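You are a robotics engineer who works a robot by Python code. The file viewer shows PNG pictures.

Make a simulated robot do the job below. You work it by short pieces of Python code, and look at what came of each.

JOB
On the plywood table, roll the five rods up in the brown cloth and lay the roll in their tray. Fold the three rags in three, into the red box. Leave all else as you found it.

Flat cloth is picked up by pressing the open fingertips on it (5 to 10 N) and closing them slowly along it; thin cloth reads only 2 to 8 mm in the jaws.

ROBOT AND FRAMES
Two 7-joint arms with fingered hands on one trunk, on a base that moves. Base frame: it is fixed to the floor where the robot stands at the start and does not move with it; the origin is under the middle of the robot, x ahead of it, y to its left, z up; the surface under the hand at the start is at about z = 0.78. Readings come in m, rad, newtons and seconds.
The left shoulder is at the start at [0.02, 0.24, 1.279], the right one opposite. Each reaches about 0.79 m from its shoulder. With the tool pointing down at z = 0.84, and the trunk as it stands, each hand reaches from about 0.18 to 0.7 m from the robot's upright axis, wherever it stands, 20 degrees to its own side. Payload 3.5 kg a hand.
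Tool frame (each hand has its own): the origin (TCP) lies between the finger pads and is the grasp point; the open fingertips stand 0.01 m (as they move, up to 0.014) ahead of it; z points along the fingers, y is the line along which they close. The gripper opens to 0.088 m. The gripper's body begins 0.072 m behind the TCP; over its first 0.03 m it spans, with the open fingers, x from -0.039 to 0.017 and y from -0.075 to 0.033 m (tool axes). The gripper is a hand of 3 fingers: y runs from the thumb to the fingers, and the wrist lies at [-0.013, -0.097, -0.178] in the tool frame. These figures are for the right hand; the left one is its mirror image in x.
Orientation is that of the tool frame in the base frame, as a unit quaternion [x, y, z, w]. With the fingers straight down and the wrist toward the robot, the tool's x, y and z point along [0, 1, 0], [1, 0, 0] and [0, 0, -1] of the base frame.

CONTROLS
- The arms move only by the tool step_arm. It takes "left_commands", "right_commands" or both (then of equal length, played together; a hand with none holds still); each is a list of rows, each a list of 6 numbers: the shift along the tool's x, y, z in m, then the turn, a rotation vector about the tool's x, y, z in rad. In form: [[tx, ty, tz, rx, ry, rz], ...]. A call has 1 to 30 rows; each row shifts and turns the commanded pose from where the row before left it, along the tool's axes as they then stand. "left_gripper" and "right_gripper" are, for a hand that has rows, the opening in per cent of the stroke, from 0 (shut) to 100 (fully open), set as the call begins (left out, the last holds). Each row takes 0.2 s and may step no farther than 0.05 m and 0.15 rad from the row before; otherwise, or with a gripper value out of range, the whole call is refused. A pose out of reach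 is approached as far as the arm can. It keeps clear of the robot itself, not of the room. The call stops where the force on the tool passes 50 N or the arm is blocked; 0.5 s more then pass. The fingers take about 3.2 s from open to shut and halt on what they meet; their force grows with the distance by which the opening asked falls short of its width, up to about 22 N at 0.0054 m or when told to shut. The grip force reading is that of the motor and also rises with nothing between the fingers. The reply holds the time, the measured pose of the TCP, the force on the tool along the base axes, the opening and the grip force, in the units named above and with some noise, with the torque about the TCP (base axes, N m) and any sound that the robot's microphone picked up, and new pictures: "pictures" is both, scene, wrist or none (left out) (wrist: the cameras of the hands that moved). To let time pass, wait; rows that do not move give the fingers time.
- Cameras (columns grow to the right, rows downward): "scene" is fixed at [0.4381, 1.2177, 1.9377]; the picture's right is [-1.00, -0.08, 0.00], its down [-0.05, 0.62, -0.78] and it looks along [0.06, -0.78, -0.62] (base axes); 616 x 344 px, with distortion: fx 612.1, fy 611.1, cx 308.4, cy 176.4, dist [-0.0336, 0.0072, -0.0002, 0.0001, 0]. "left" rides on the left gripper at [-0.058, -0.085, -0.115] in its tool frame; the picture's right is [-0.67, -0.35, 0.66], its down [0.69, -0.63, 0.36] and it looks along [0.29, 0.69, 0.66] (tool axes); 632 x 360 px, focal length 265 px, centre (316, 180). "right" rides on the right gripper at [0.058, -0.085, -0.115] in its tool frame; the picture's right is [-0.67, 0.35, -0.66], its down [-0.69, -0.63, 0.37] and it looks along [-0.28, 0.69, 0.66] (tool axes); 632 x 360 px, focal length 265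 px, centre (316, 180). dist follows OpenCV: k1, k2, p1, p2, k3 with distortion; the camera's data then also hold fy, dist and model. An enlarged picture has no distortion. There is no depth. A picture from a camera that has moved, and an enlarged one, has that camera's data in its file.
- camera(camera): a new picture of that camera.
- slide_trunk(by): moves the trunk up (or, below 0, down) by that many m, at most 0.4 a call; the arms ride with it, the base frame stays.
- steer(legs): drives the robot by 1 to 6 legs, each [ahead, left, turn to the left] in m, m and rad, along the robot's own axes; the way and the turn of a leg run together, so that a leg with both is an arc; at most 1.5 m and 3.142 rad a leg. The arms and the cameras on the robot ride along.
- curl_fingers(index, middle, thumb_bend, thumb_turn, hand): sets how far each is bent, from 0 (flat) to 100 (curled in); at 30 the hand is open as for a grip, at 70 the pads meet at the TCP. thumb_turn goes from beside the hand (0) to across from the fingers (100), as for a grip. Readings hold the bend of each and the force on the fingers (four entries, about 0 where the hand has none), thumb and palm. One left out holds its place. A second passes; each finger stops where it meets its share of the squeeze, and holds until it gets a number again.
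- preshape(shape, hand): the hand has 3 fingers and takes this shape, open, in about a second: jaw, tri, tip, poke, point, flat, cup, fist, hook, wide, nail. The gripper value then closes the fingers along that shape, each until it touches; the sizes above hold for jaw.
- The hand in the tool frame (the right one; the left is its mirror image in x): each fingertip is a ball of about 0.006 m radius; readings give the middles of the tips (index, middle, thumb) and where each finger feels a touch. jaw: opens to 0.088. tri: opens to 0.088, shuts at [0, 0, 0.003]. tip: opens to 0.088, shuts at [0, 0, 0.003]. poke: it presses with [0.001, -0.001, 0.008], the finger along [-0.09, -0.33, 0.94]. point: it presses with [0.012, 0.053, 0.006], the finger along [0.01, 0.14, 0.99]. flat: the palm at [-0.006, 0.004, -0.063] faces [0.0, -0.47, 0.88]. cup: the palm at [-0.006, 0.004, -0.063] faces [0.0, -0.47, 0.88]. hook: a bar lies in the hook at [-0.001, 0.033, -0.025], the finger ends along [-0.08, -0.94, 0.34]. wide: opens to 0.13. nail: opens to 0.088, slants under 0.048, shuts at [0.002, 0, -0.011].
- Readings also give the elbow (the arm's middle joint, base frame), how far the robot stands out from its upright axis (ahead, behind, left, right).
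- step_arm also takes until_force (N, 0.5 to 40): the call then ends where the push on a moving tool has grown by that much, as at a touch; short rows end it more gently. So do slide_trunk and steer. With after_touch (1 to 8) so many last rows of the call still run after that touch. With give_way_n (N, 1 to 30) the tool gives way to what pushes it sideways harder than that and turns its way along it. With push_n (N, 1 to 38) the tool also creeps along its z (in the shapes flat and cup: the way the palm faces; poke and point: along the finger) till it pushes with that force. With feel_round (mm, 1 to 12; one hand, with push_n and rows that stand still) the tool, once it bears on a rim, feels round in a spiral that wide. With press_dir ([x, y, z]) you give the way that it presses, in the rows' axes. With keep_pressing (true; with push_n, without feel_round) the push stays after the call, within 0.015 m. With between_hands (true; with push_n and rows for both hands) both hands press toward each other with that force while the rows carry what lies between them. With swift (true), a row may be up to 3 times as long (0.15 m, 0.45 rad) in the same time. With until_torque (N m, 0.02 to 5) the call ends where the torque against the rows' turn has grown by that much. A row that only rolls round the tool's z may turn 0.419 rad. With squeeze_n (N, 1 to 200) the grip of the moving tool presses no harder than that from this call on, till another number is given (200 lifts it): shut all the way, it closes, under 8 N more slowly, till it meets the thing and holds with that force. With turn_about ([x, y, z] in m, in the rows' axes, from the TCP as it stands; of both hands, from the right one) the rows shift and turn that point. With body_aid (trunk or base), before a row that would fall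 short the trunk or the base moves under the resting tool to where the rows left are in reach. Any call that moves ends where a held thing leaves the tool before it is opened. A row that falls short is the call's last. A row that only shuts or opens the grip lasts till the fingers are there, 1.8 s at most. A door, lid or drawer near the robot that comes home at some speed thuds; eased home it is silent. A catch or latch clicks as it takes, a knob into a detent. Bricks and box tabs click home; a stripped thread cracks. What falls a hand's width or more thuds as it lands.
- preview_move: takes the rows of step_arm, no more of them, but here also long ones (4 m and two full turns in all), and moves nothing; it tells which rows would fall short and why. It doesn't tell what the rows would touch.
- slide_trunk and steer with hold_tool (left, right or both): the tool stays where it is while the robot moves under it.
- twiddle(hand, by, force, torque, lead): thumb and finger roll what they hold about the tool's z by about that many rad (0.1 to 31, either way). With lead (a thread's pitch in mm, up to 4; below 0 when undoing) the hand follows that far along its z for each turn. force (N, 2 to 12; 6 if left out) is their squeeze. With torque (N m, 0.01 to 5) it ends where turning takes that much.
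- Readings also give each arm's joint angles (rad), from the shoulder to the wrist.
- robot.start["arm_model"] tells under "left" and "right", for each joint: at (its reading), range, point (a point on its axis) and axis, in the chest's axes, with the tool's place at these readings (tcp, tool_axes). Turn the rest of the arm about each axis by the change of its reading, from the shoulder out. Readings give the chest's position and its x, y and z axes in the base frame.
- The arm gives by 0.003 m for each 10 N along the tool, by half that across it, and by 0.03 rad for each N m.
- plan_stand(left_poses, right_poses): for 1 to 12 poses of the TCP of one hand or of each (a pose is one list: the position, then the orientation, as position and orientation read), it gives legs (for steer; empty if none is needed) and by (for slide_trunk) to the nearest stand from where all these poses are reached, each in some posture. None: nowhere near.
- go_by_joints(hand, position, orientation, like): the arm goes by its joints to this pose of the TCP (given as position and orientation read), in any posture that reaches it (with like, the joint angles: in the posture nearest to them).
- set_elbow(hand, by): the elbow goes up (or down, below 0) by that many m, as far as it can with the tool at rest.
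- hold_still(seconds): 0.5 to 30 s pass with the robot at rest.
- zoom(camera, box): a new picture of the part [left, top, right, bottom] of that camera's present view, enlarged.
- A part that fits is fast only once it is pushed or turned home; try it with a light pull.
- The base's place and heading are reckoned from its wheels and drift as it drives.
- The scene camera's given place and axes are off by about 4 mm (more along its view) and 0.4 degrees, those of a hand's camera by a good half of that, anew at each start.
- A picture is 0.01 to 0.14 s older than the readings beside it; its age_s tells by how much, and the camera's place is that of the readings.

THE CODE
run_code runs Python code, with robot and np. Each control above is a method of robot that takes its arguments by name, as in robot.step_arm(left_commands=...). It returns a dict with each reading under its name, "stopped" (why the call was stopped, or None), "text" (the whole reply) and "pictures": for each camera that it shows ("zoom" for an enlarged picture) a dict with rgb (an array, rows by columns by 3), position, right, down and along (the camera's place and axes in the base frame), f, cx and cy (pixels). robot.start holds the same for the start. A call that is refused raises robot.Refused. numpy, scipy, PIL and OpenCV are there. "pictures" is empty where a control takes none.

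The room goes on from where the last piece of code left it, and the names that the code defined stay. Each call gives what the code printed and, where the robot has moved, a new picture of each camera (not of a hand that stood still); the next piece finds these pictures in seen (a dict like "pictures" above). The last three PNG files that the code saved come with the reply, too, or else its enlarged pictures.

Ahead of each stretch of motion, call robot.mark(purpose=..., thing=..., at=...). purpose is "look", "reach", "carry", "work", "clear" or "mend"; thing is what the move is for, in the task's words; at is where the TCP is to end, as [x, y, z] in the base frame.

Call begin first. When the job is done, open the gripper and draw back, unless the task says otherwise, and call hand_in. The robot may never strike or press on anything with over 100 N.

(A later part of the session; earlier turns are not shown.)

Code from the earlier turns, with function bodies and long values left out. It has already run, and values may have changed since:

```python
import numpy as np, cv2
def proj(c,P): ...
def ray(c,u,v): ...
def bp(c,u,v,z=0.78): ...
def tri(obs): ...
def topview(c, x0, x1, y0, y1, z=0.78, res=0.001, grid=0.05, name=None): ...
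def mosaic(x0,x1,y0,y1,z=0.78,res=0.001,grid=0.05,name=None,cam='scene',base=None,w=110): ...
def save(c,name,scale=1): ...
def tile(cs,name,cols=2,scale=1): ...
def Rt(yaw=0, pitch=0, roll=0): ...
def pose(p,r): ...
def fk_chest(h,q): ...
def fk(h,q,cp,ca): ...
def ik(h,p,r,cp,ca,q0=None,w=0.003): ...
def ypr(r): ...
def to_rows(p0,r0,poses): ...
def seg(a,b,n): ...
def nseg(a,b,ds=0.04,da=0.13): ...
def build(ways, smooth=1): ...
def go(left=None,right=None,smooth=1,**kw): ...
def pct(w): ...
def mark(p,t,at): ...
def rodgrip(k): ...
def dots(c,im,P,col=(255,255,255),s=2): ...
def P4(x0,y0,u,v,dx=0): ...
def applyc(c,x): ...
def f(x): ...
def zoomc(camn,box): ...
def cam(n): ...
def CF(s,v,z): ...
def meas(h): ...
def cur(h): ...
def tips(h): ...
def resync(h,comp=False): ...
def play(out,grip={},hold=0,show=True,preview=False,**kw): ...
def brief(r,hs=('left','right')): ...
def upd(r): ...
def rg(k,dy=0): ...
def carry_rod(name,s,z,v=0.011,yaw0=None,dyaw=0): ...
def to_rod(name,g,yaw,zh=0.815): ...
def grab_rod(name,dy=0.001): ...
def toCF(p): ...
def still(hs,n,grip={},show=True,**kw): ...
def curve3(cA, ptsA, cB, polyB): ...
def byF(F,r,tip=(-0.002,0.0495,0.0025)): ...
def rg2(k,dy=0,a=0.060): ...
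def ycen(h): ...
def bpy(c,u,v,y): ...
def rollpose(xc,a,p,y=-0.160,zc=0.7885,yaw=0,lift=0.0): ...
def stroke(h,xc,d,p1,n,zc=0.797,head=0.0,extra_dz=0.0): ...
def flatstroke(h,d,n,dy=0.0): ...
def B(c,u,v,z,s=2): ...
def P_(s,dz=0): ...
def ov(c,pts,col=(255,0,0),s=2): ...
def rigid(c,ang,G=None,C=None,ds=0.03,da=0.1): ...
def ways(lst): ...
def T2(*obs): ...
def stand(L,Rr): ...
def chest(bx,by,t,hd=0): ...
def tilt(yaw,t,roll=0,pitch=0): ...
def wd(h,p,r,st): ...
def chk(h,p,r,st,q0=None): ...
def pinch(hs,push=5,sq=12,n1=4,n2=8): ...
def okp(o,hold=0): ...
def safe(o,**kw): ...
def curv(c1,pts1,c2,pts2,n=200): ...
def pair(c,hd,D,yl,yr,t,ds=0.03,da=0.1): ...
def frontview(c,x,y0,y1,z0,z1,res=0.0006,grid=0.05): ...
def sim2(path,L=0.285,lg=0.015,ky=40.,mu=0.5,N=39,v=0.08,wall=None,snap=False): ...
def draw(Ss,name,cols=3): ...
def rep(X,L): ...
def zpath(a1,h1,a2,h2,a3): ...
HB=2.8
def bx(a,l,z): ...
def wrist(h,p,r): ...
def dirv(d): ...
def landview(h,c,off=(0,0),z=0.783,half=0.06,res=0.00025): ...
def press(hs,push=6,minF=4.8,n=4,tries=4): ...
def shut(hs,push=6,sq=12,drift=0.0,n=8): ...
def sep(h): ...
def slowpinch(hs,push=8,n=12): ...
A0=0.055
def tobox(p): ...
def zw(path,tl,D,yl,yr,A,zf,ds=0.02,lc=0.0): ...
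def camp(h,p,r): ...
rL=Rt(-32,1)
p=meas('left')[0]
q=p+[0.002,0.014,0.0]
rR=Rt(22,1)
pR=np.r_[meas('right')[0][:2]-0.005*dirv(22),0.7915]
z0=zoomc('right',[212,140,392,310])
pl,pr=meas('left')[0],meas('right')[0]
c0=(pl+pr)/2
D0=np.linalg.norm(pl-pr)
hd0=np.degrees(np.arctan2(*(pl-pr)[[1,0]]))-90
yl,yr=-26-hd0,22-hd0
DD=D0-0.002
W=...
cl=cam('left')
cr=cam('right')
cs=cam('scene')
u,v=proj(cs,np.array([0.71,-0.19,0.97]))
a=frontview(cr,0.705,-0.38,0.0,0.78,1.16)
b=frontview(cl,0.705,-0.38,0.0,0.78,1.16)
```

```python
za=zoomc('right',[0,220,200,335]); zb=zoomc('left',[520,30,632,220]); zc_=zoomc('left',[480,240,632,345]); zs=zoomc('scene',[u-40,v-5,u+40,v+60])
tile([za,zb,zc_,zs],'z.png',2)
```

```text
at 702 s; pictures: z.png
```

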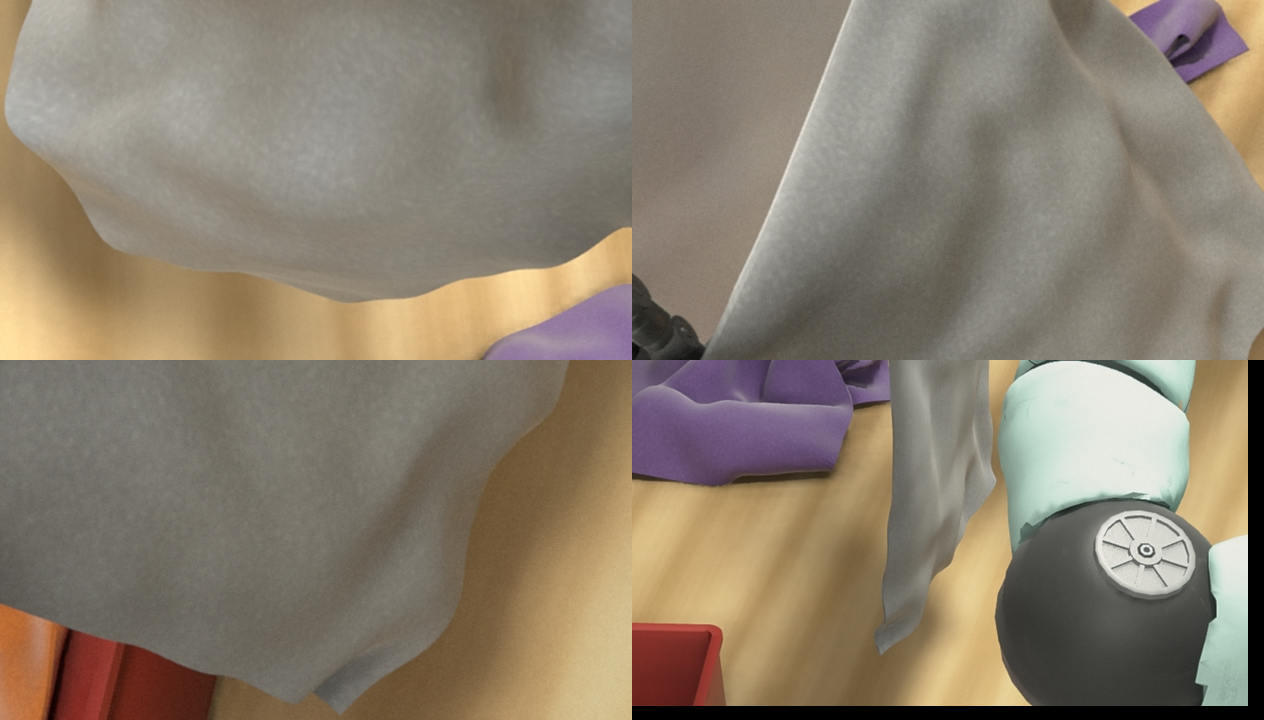

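```python
print('G2',tri([(zc_,340,354),(zs,248,295)]))
print('G2b',tri([(zc_,312,333),(zs,243,277)]))
print('bulge',tri([(za,8,110),(zs,365,120)]))
print('edge1',tri([(zc_,450,265),(zs,283,268)]),tri([(zc_,555,45),(zs,320,205)]))
for x in (0.70,0.72,0.74):
    c=za; d=np.array(c['along'])+np.array(c['right'])*(105-c['cx'])/c['f']+np.array(c['down'])*(243-c['cy'])/c['f']; p=np.array(c['position']); print(x,(p+d*(x-p[0])/d[0]).round(3))
print(cr['position'])
```

```text
G2 (array([ 0.7283, -0.0654,  0.8915]), [np.float64(0.0014), np.float64(0.0014)])
G2b (array([ 0.7301, -0.0678,  0.9009]), [np.float64(0.0008), np.float64(0.0008)])
bulge (array([ 0.6924, -0.2298,  0.8864]), [np.float64(0.0019), np.float64(0.0019)])
edge1 (array([ 0.7153, -0.0958,  0.8858]), [np.float64(0.001), np.float64(0.001)]) (array([ 0.7057, -0.1537,  0.8844]), [np.float64(0.002), np.float64(0.002)])
0.7 [ 0.7   -0.27   0.902]
0.72 [ 0.72  -0.266  0.861]
0.74 [ 0.74  -0.262  0.82 ]
[ 0.5659 -0.2947  1.1791]
at 702 s; pictures: none, as the robot has not moved
```

```python
L=0.238
for path in [[(0,0.25),(0.012,0.226),(0.075,0.195),(0.104,0.152),(-0.026,0.070),(0.054,0.014)],
             [(0,0.25),(0.012,0.226),(0.075,0.195),(0.104,0.152),(-0.018,0.072),(0.054,0.014)],
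             [(0,0.25),(0.012,0.226),(0.075,0.195),(0.108,0.150),(-0.022,0.066),(0.054,0.014)]]:
    S=sim2(path,L,mu=0.7); print(rep(S[-1],L))
```

```text
{'free': np.float64(-0.001), 'f1': (np.float64(0.094), np.float64(0.089)), 'f2': (np.float64(0.182), np.float64(0.004)), 'hand': np.float64(0.054), 'h': np.float64(0.011)}
{'free': np.float64(-0.001), 'f1': (np.float64(0.094), np.float64(0.092)), 'f2': (np.float64(0.188), np.float64(0.007)), 'hand': np.float64(0.054), 'h': np.float64(0.012)}
{'free': np.float64(-0.001), 'f1': (np.float64(0.094), np.float64(0.092)), 'f2': (np.float64(0.188), np.float64(0.007)), 'hand': np.float64(0.054), 'h': np.float64(0.012)}
at 702 s; pictures: none, as the robot has not moved
```

```python
yl2,yr2=yl-12,yr+12
W=[pair([0.78,-0.10,1.135],1,DD,yl2,yr2,32,0.03),pair(bx(A0-0.003,0,1.136),HB,DD,yl2,yr2,30,0.025)]
for w in W: print([wrist(h,*w[h][:2]).round(3) for h in w])
mark('carry','grey rag',W[-1]['left'][0])
r=safe(build(ways(W)))
if not r['stopped']:
    mark('work','grey rag',bx(A0,0,1.05))
    r=upd(robot.slide_trunk(by=-0.088)); brief(r); resync('left'); resync('right')
print(sep('left'),sep('right'),tobox(meas('left')[0]),tobox(meas('right')[0]))
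u,v=proj(cam('scene'),bx(0.1,0,0.86))
zs=zoomc('scene',[u-75,v-55,u+75,v+55]); save(zs,'z.png',1.5)
```

```text
[array([0.622, 0.066, 1.248]), array([ 0.63 , -0.274,  1.249])]
[array([0.723, 0.202, 1.254]), array([ 0.741, -0.136,  1.255])]
12 rows; every row is in reach
  err left [-0.2 -0.6  0.3]
  err right [ 0.3 -1.5 -0.5]
t 705.3 stopped None
  left [0.8767 0.143  1.1363] ypr [-36.   24.3  18.3] F [-1.6, -2.6, -1.0] gap 0.0 gf 6.9 ff [0.1, 0.0, 0.1, 0.1, 0.0, 0.0] elb [0.513, 0.362, 1.133]
  right [ 0.8872 -0.062   1.1355] ypr [ 43.7  23.7 -19.5] F [0.0, -0.5, -1.5] gap 0.0 gf 6.5 ff [0.0, 0.0, 0.0, 0.1, 0.0, 0.0] elb [0.577, -0.34, 1.13]
t 707.1 stopped None
  left [0.8757 0.1434 1.0508] ypr [-36.   24.5  18.4] F [-1.4, -1.5, -0.6] gap 0.0 gf 7.3 ff [0.0, 0.0, 0.0, 0.0, 0.1, 0.1] elb [0.546, 0.376, 1.019]
  right [ 0.8857 -0.062   1.0507] ypr [ 43.5  23.7 -19.1] F [2.0, 0.3, -2.2] gap 0.0 gf 6.9 ff [0.0, 0.0, 0.0, 0.0, 0.1, 0.0] elb [0.622, -0.342, 1.004]
0.0102 0.0106 [0.051 0.102 1.051] [ 0.051 -0.104  1.051]
at 707 s; pictures: scene, right, left, z.png
```

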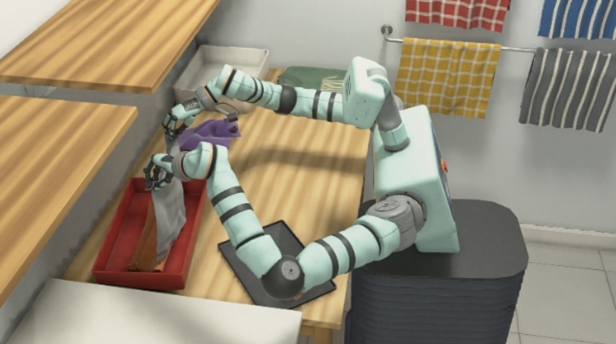

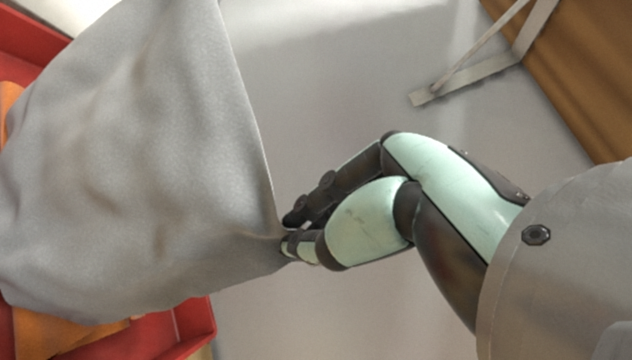

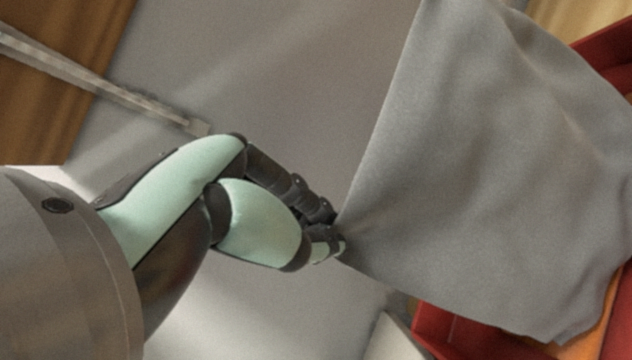

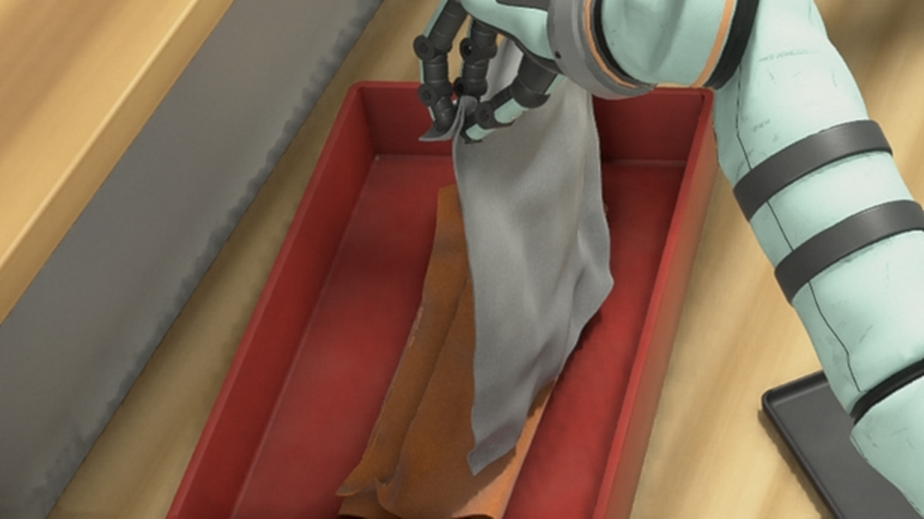

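```python
ZG=0.797
W=zw([(-0.002,0.240),(0.020,0.221),(0.075,0.192)],[29,28,28],DD,yl2,yr2,A0,ZG,0.016)
mark('work','grey rag',W[-1]['left'][0])
r=safe(build(ways(W)))
zs=zoomc('scene',[u-75,v-50,u+75,v+60]); save(zs,'z.png',1.5)
cl=cam('left');cr=cam('right'); tile([cl,cr],'lr.png',1,2)
```

```text
7 rows; every row is in reach
  err left [ 0.5 -0.5 -2.9]
  err right [ 1.5 -0.  -2.3]
t 709.6 stopped None
  left [0.9554 0.1469 0.9861] ypr [-35.6  22.5  17. ] F [-0.6, -0.8, -0.2] gap 0.0 gf 7.2 ff [0.0, 0.0, 0.1, 0.0, 0.0, 0.1] elb [0.577, 0.337, 0.988]
  right [ 0.9663 -0.0567  0.9867] ypr [ 43.7  21.8 -18.1] F [2.2, -0.7, -0.2] gap 0.0 gf 6.7 ff [0.1, 0.0, 0.0, 0.0, 0.1, 0.0] elb [0.626, -0.303, 0.989]
at 710 s; pictures: scene, right, left, z.png, lr.png
```

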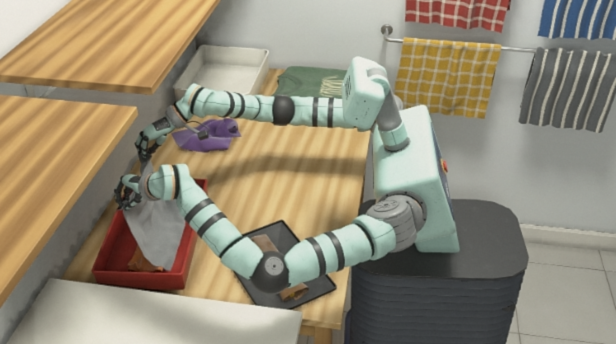

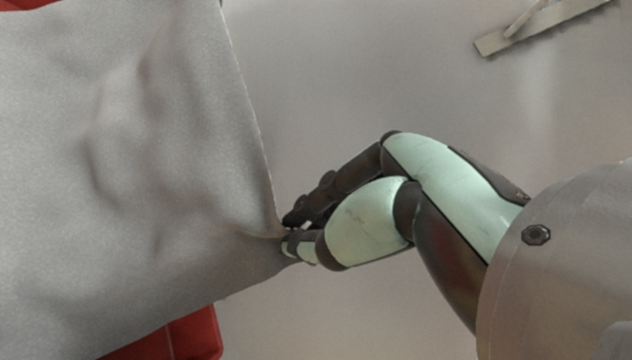

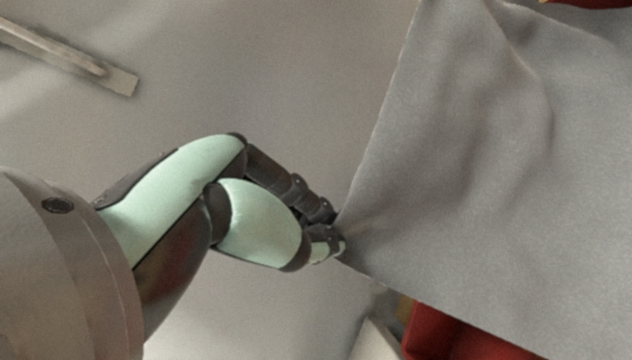

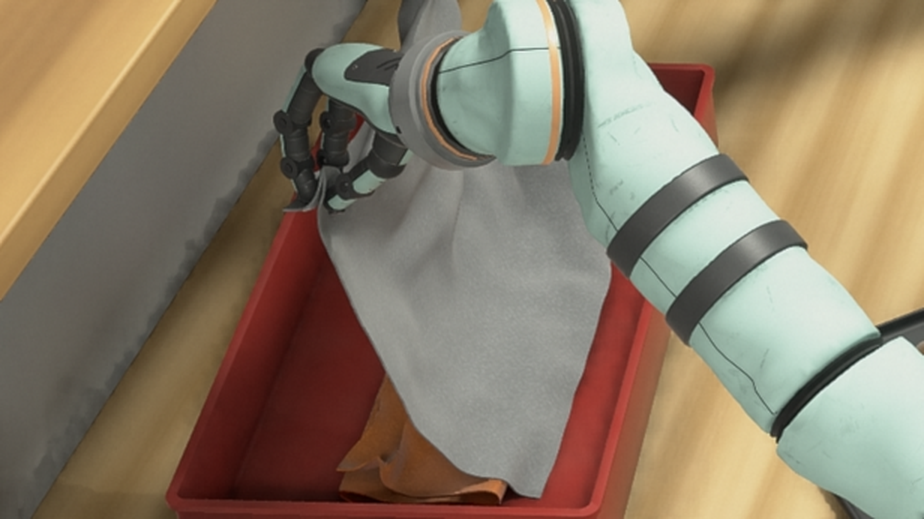

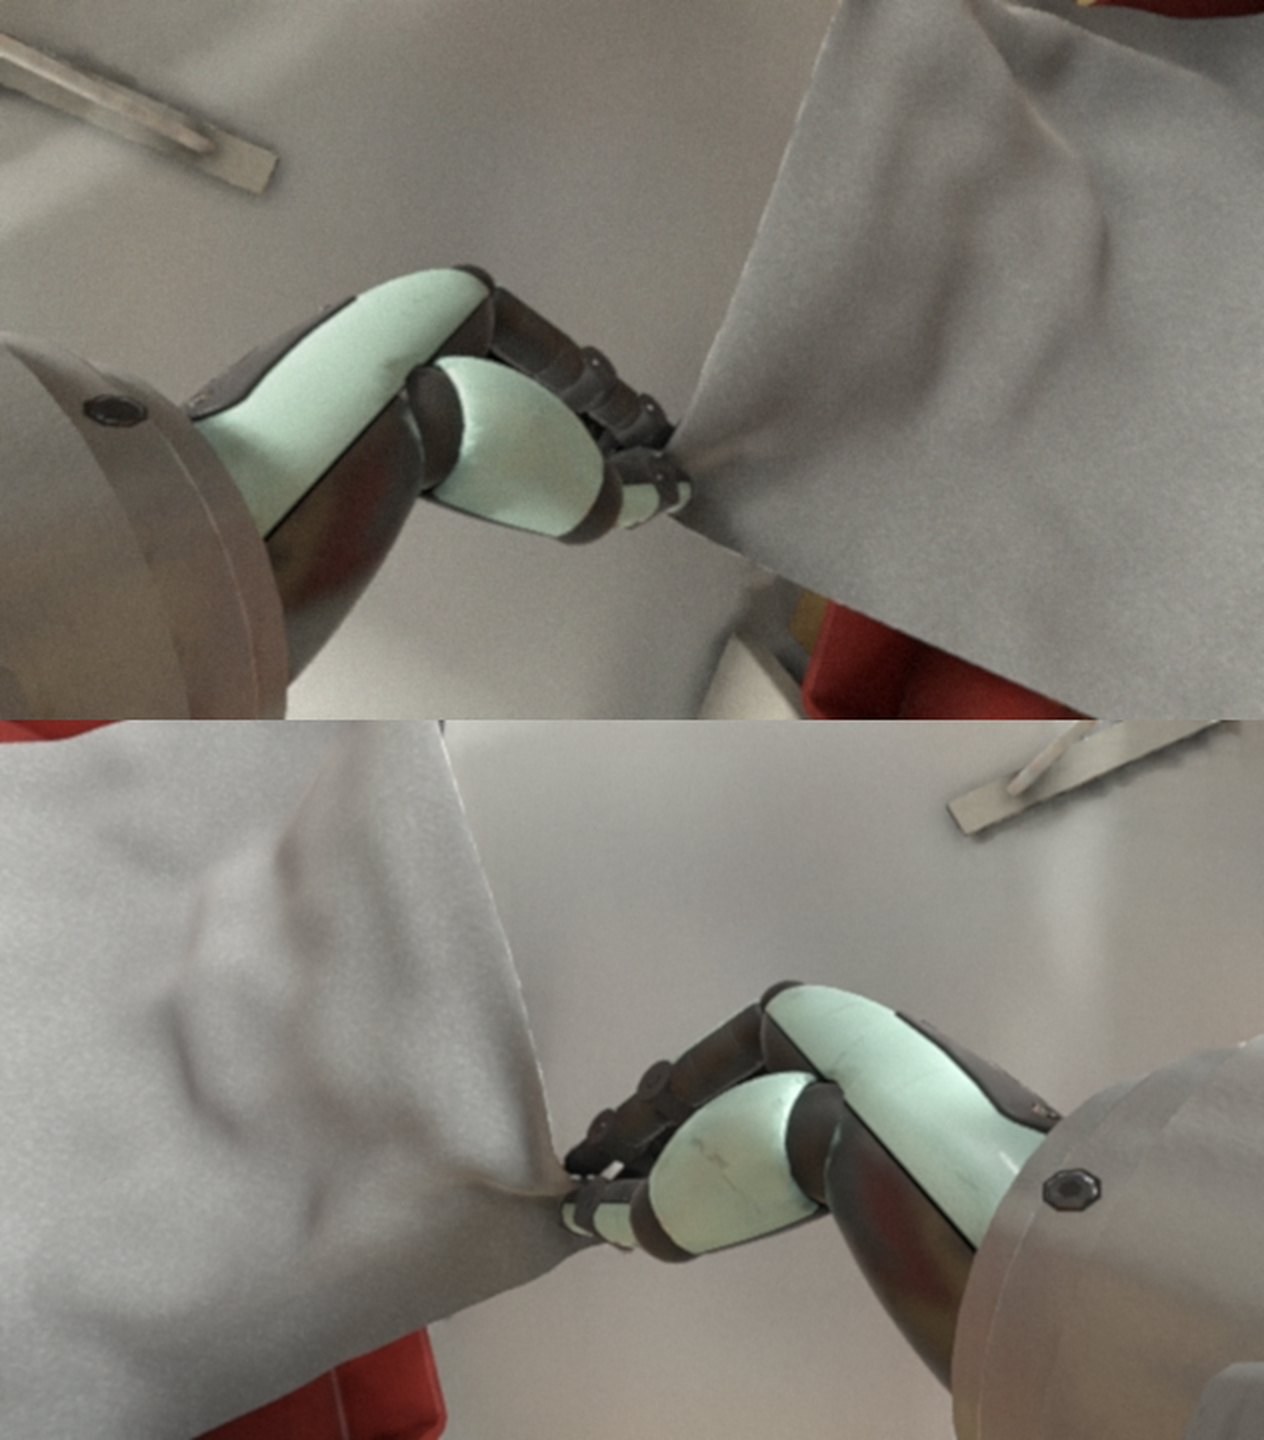

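```python
for q in [(541,497),(575,400),(611,280)]: print(q,tobox(bp(zs,q[0]/1.5,q[1]/1.5,0.79)))
W=zw([(0.105,0.183),(0.096,0.153)],[32,32],DD,yl2,yr2,A0,ZG,0.014)
mark('work','grey rag',W[-1]['left'][0])
r=safe(build(ways(W)))
zs=zoomc('scene',[u-75,v-50,u+75,v+60]); save(zs,'z.png',1.5)
```

```text
(541, 497) [0.04  0.131 0.79 ]
(575, 400) [0.036 0.057 0.79 ]
(611, 280) [ 0.035 -0.042  0.79 ]
6 rows; every row is in reach
  err left [ 0.4  0.4 -0. ]
  err right [ 0.2  0.5 -0.6]
t 711.5 stopped None
  left [0.9762 0.1488 0.95  ] ypr [-36.8  25.7  19.8] F [0.2, 0.9, 1.3] gap 0.0 gf 6.7 ff [0.0, 0.0, 0.0, 0.0, 0.1, 0.0] elb [0.577, 0.334, 0.963]
  right [ 0.986  -0.0551  0.9494] ypr [ 44.3  25.1 -20.7] F [1.6, -0.6, -1.4] gap 0.0 gf 7.0 ff [0.0, 0.0, 0.1, 0.0, 0.0, 0.1] elb [0.624, -0.303, 0.963]
at 712 s; pictures: scene, right, left, z.png
```

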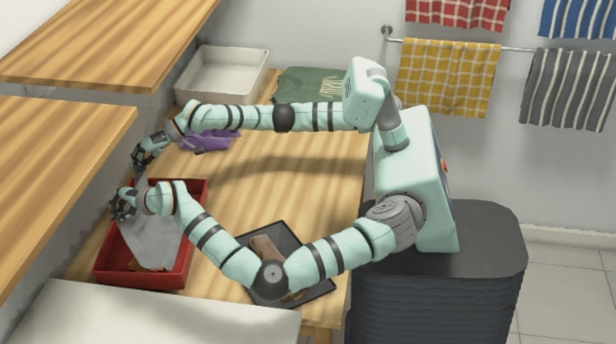

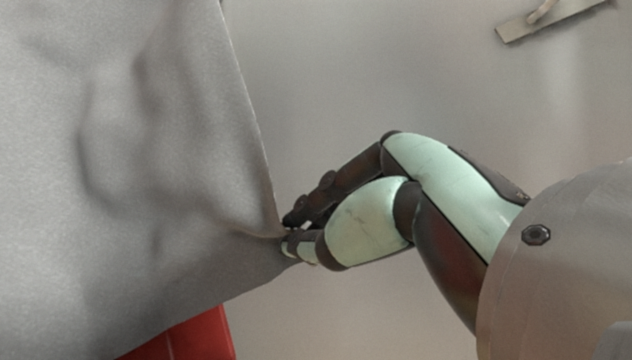

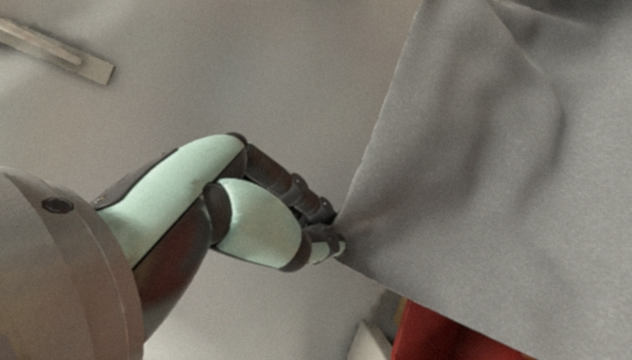

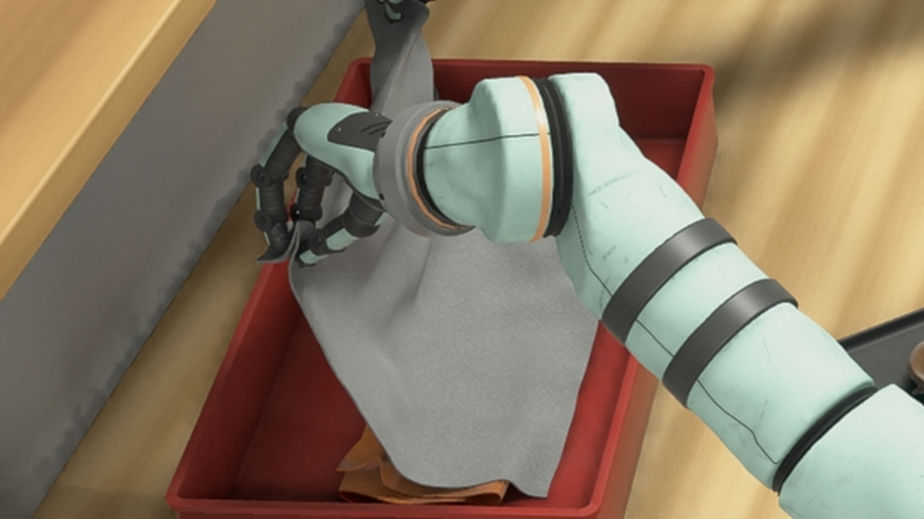

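```python
W=zw([(0.134,0.150),(0.007,0.069),(0.088,0.019)],[31,22,18],DD,yl2,yr2,0.0,ZG,0.017)
mark('work','grey rag',W[-1]['left'][0])
r=safe(build(ways(W)))
zs=zoomc('scene',[u-75,v-50,u+75,v+60]); save(zs,'z.png',1.5)
cl=cam('left');cr=cam('right'); tile([cl,cr],'lr.png',1,2)
```

```text
17 rows; every row is in reach
  err left [-0.   0.2 -0. ]
  err right [-0.1  0.8 -0.6]
t 715.4 stopped None
  left [0.9129 0.1455 0.816 ] ypr [-33.7  14.3  10.6] F [0.3, -0.3, -0.1] gap 0.0 gf 7.0 ff [0.0, 0.0, 0.0, 0.0, 0.0, 0.0] elb [0.547, 0.362, 0.917]
  right [ 0.9228 -0.0579  0.8154] ypr [ 41.1  14.3 -11. ] F [0.2, -0.9, -0.5] gap 0.0 gf 7.0 ff [0.0, 0.0, 0.0, 0.1, 0.0, 0.0] elb [0.606, -0.333, 0.895]
at 715 s; pictures: scene, right, left, z.png, lr.png
```

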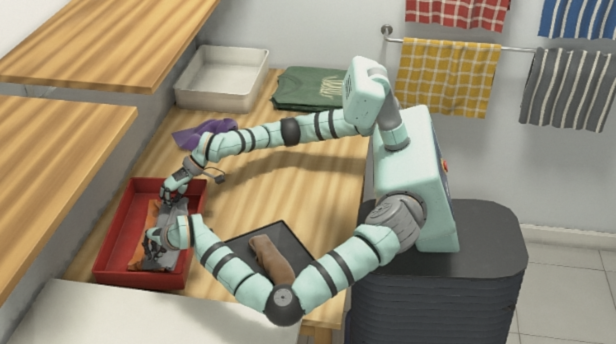

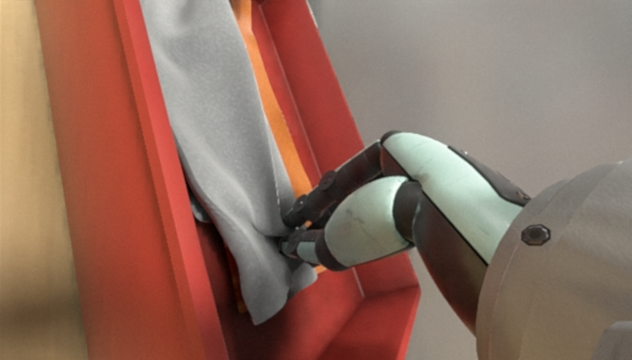

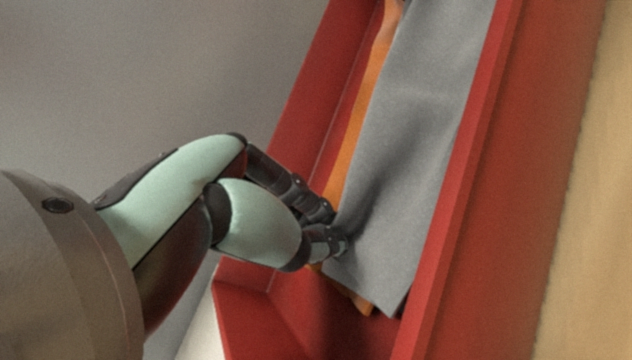

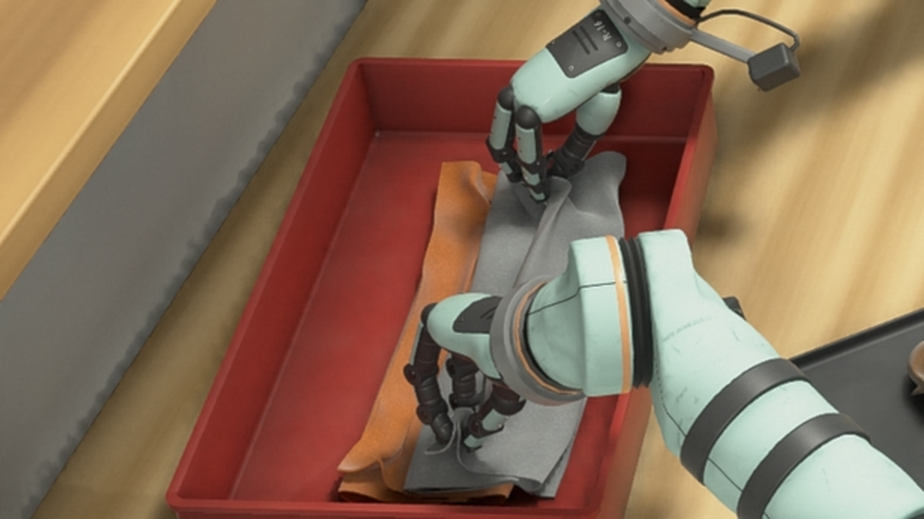

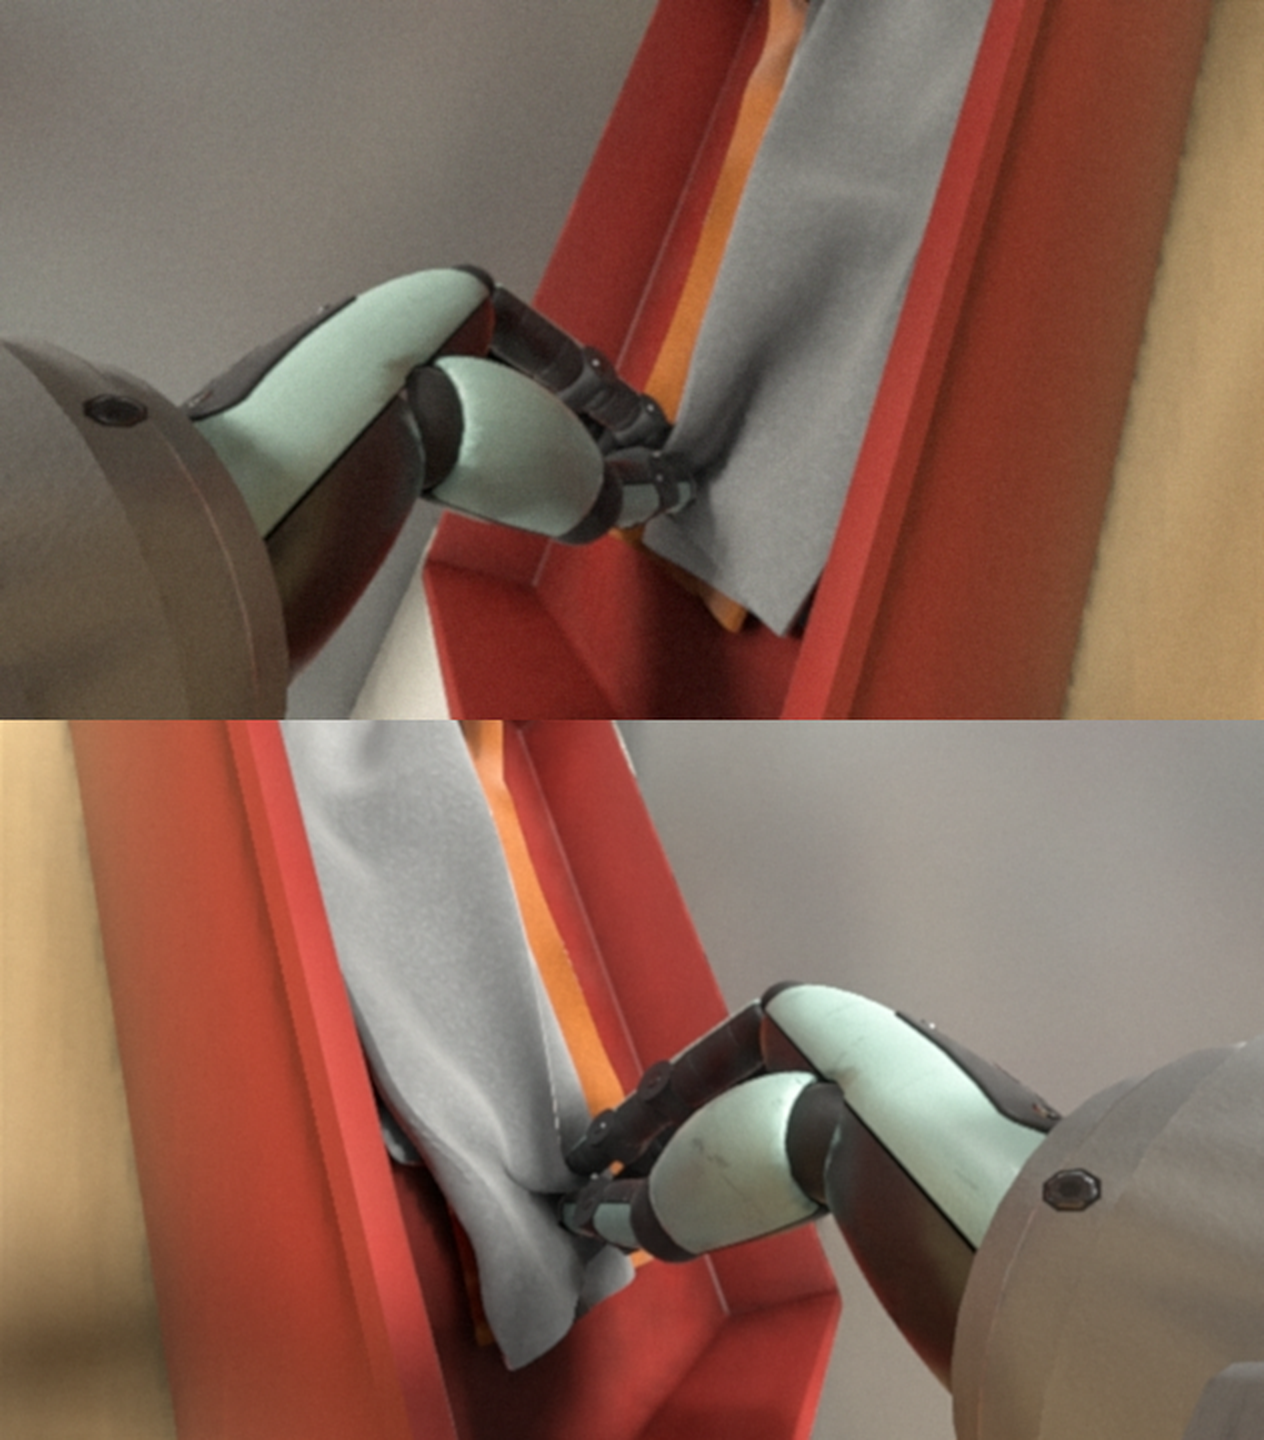

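```python
u2,v2=proj(cam('scene'),bx(0.06,-0.09,0.8)); u3,v3=proj(cam('scene'),bx(0.08,0.12,0.8))
za=zoomc('right',[170,170,320,335]); zb=zoomc('right',[175,175,255,270])
tile([za,zb,zoomc('scene',[u2-30,v2-17,u2+30,v2+17]),zoomc('scene',[u3-30,v3-17,u3+30,v3+17])],'z.png',2)
for q in [(395,440),(418,445),(480,622),(510,648)]: print(q,tobox(B(cr,*q,0.787)),tobox(B(cr,*q,0.805)))
```

```text
(395, 440) [ 0.044 -0.082  0.787] [ 0.029 -0.086  0.805]
(418, 445) [ 0.05  -0.084  0.787] [ 0.034 -0.088  0.805]
(480, 622) [ 0.054 -0.129  0.787] [ 0.038 -0.125  0.805]
(510, 648) [ 0.062 -0.139  0.787] [ 0.043 -0.133  0.805]
at 715 s; pictures: z.png
```

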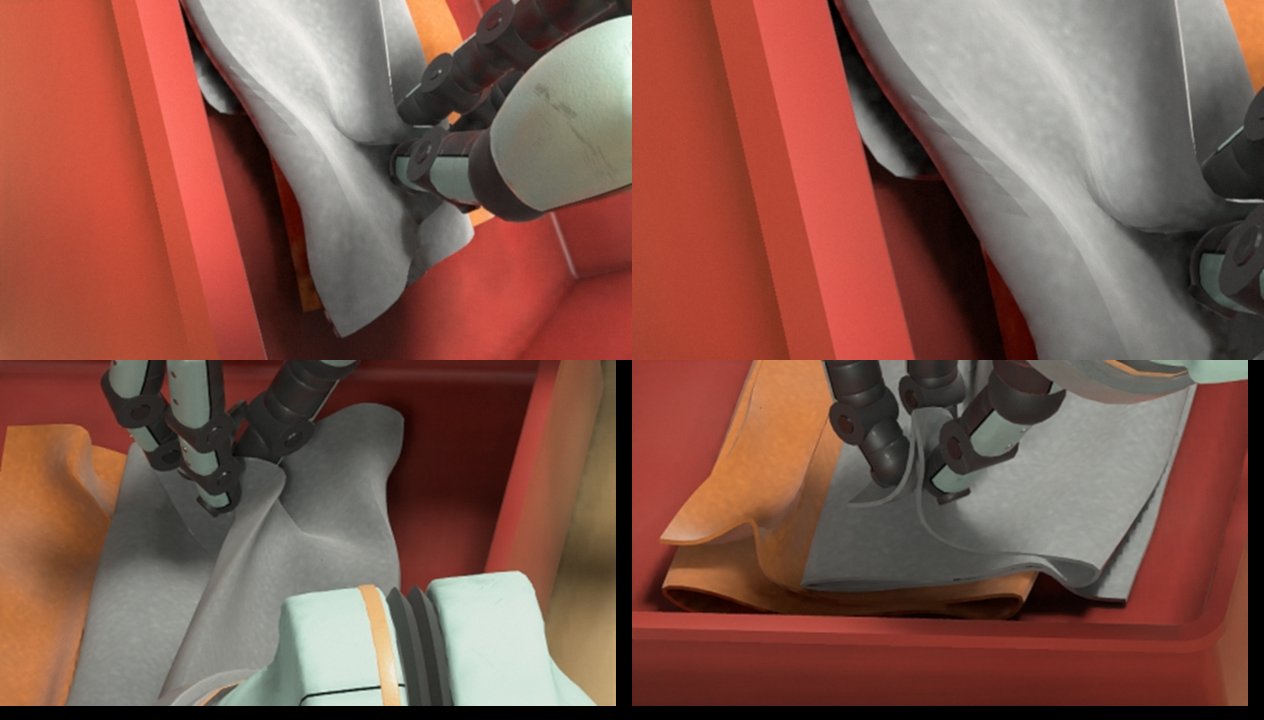

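```python
def pr_(a,l,h,t,dz=0.0,ds=0.02,zf=None):
    zf=ZG if zf is None else zf
    w=pair(bx(a,l,zf+h),HB,DD,yl2,yr2,t,ds)
    return {'left':(w['left'][0]+[0,0,dz/2],)+w['left'][1:],'right':(w['right'][0]-[0,0,dz/2],)+w['right'][1:]}
W=[pr_(0.05,0,0.08,20,0,0.025),pr_(0.075,0,0.18,22,0,0.03),pr_(0.045,-0.015,0.258,20,0.005,0.025),pr_(0.03,-0.035,0.26,18,0.012,0.015)]
mark('mend','grey rag',W[-1]['left'][0])
r=safe(build(ways(W)))
zs=zoomc('scene',[u-75,v-55,u+75,v+55]); save(zs,'z.png',1.5)
cl=cam('left');cr=cam('right'); tile([cl,cr],'lr.png',1,2)
```

```text
13 rows; every row is in reach
  err left [ 0.4 -0.4  0.3]
  err right [ 0.  -0.1 -0.8]
t 718.6 stopped None
  left [0.8571 0.1071 1.0633] ypr [-33.6  14.8  10.6] F [0.2, -1.4, -0.7] gap 0.0 gf 6.8 ff [0.0, 0.1, 0.1, 0.0, 0.0, 0.0] elb [0.567, 0.342, 1.0499]
  right [ 0.8667 -0.0966  1.0502] ypr [ 41.1  14.3 -11. ] F [1.6, 0.2, 0.3] gap 0.0 gf 6.6 ff [0.1, 0.0, 0.0, 0.0, 0.0, 0.0] elb [0.618, -0.355, 1.019]
at 719 s; pictures: scene, right, left, z.png, lr.png
```

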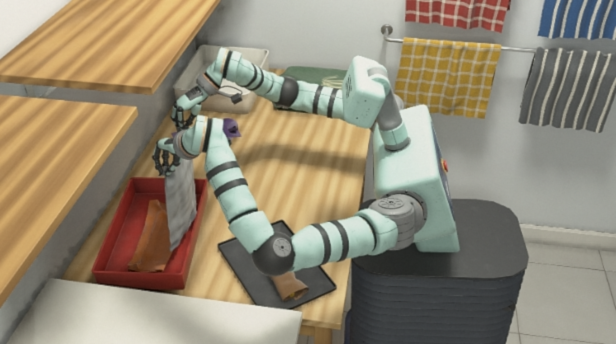

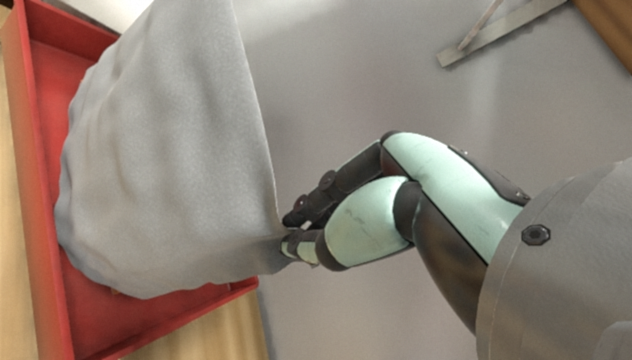

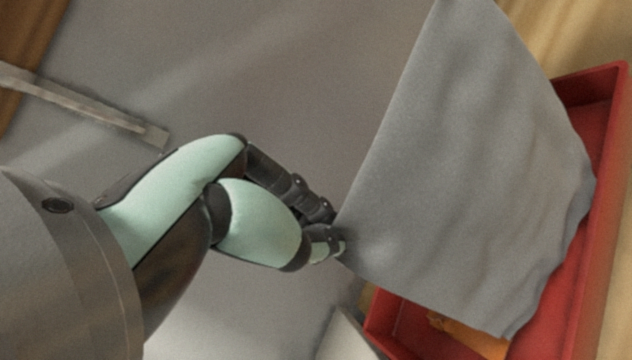

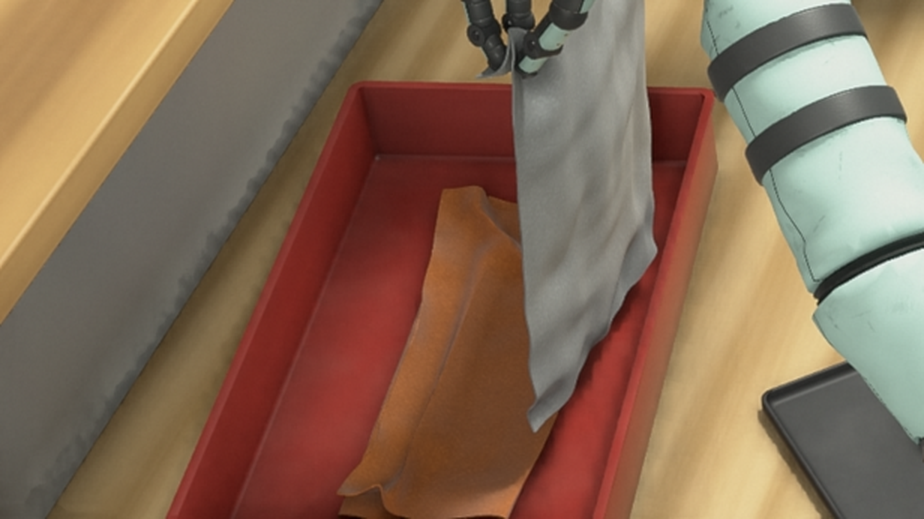

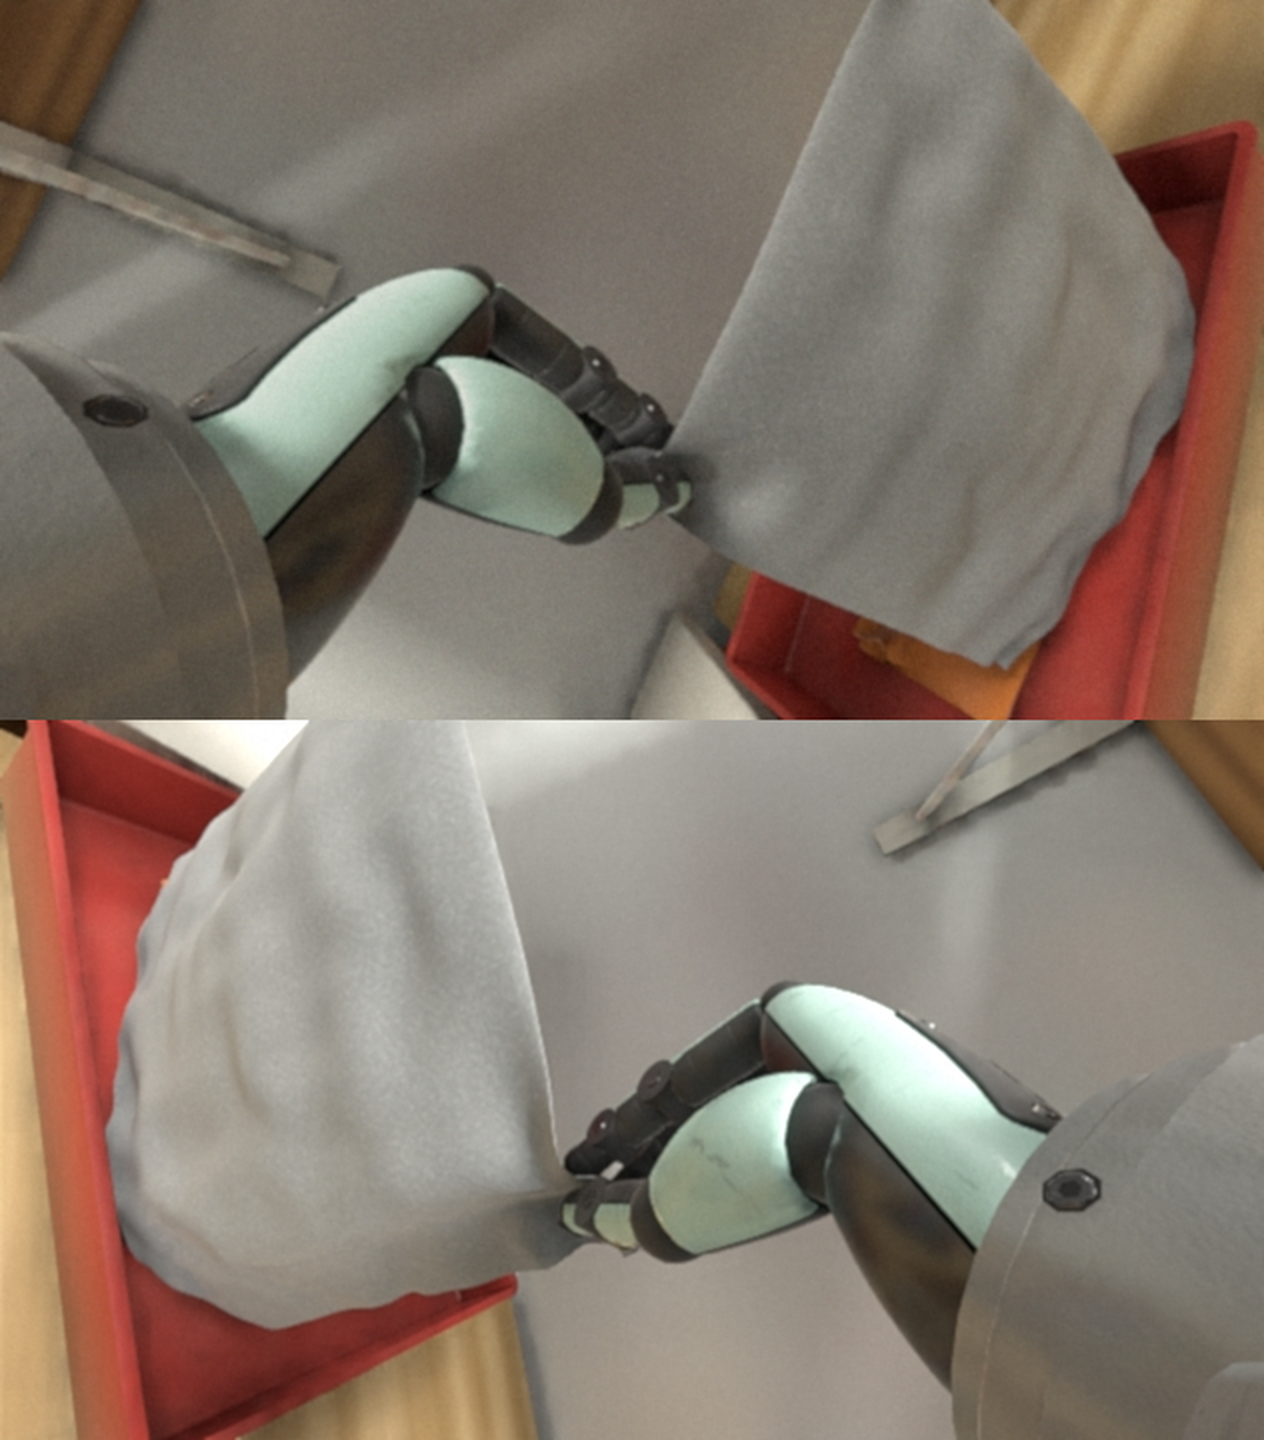

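```python
for path in [[(0,0.25),(0.012,0.226),(0.104,0.152),(-0.028,0.068),(0.03,0.05),(0.072,0.04),(0.050,0.016)],
             [(0,0.25),(0.012,0.226),(0.104,0.152),(-0.040,0.062),(0.03,0.05),(0.072,0.04),(0.050,0.016)],
             [(0,0.25),(0.012,0.226),(0.104,0.152),(-0.028,0.068),(0.03,0.055),(0.060,0.042),(0.050,0.016)]]:
    S=sim2(path,L,mu=0.7); print(rep(S[-2],L),'\n',rep(S[-3],L),'\n',rep(S[-1],L)); print()
```

```text
{'free': np.float64(-0.001), 'f1': (np.float64(0.094), np.float64(0.089)), 'f2': (np.float64(0.169), np.float64(0.015)), 'hand': np.float64(0.05), 'h': np.float64(0.013)} 
 {'free': np.float64(-0.001), 'f1': (np.float64(0.094), np.float64(0.089)), 'f2': (np.float64(0.169), np.float64(0.017)), 'hand': np.float64(0.072), 'h': np.float64(0.026)} 
 {'free': np.float64(-0.001), 'f1': (np.float64(0.094), np.float64(0.089)), 'f2': (np.float64(0.169), np.float64(0.015)), 'hand': np.float64(0.05), 'h': np.float64(0.013)}

{'free': np.float64(-0.001), 'f1': (np.float64(0.088), np.float64(0.084)), 'f2': (np.float64(0.169), np.float64(0.012)), 'hand': np.float64(0.05), 'h': np.float64(0.012)} 
 {'free': np.float64(-0.001), 'f1': (np.float64(0.088), np.float64(0.085)), 'f2': (np.float64(0.163), np.float64(0.013)), 'hand': np.float64(0.072), 'h': np.float64(0.025)} 
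 {'free': np.float64(-0.001), 'f1': (np.float64(0.088), np.float64(0.084)), 'f2': (np.float64(0.169), np.float64(0.012)), 'hand': np.float64(0.05), 'h': np.float64(0.012)}

{'free': np.float64(-0.001), 'f1': (np.float64(0.094), np.float64(0.088)), 'f2': (np.float64(0.175), np.float64(0.009)), 'hand': np.float64(0.05), 'h': np.float64(0.011)} 
 {'free': np.float64(-0.001), 'f1': (np.float64(0.094), np.float64(0.088)), 'f2': (np.float64(0.175), np.float64(0.011)), 'hand': np.float64(0.06), 'h': np.float64(0.027)} 
 {'free': np.float64(-0.001), 'f1': (np.float64(0.094), np.float64(0.088)), 'f2': (np.float64(0.175), np.float64(0.009)), 'hand': np.float64(0.05), 'h': np.float64(0.011)}
at 719 s; pictures: none, as the robot has not moved
```

```python
def pq(a,l,h,t,yl_,yr_,D,dz=0.0,ds=0.02,zf=None):
    zf=ZG if zf is None else zf
    w=pair(bx(a,l,zf+h),HB,D,yl_,yr_,t,ds)
    return {'left':(w['left'][0]+[0,0,dz/2],)+w['left'][1:],'right':(w['right'][0]-[0,0,dz/2],)+w['right'][1:]}
W=[pq(0.035,-0.043,0.232,19,-30,30,0.204,0.008,0.015),pq(0.07,-0.043,0.19,22,-22,18,0.205,0.004,0.016),pq(0.115,-0.01,0.178,26,-16,10,0.206,0,0.014),pq(0.155,0.025,0.172,30,-12,5,0.207,0,0.014)]
mark('mend','grey rag',W[-1]['left'][0])
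r=safe(build(ways(W))); print(sep('left'),sep('right'))
zs=zoomc('scene',[u-75,v-50,u+75,v+60]); save(zs,'z.png',1.5)
cl=cam('left');cr=cam('right'); tile([cl,cr],'lr.png',1,2)
```

```text
16 rows; every row is in reach
  err left [-0.  -0.2 -0.3]
  err right [ 0.3  0.2 -0.3]
t 723.4 stopped None
  left [0.9785 0.1747 0.9687] ypr [-11.3  29.3   7. ] F [0.1, -1.6, -0.4] gap 0.0 gf 7.4 ff [0.0, 0.0, 0.1, 0.0, 0.0, 0.0] elb [0.574, 0.34, 0.979]
  right [ 0.9889 -0.0316  0.9687] ypr [ 8.2 29.8 -2.4] F [1.1, -0.6, -2.3] gap 0.0 gf 6.3 ff [0.1, 0.1, 0.0, 0.0, 0.0, 0.0] elb [0.623, -0.257, 0.985]
0.0102 0.0102
at 724 s; pictures: scene, right, left, z.png, lr.png
```

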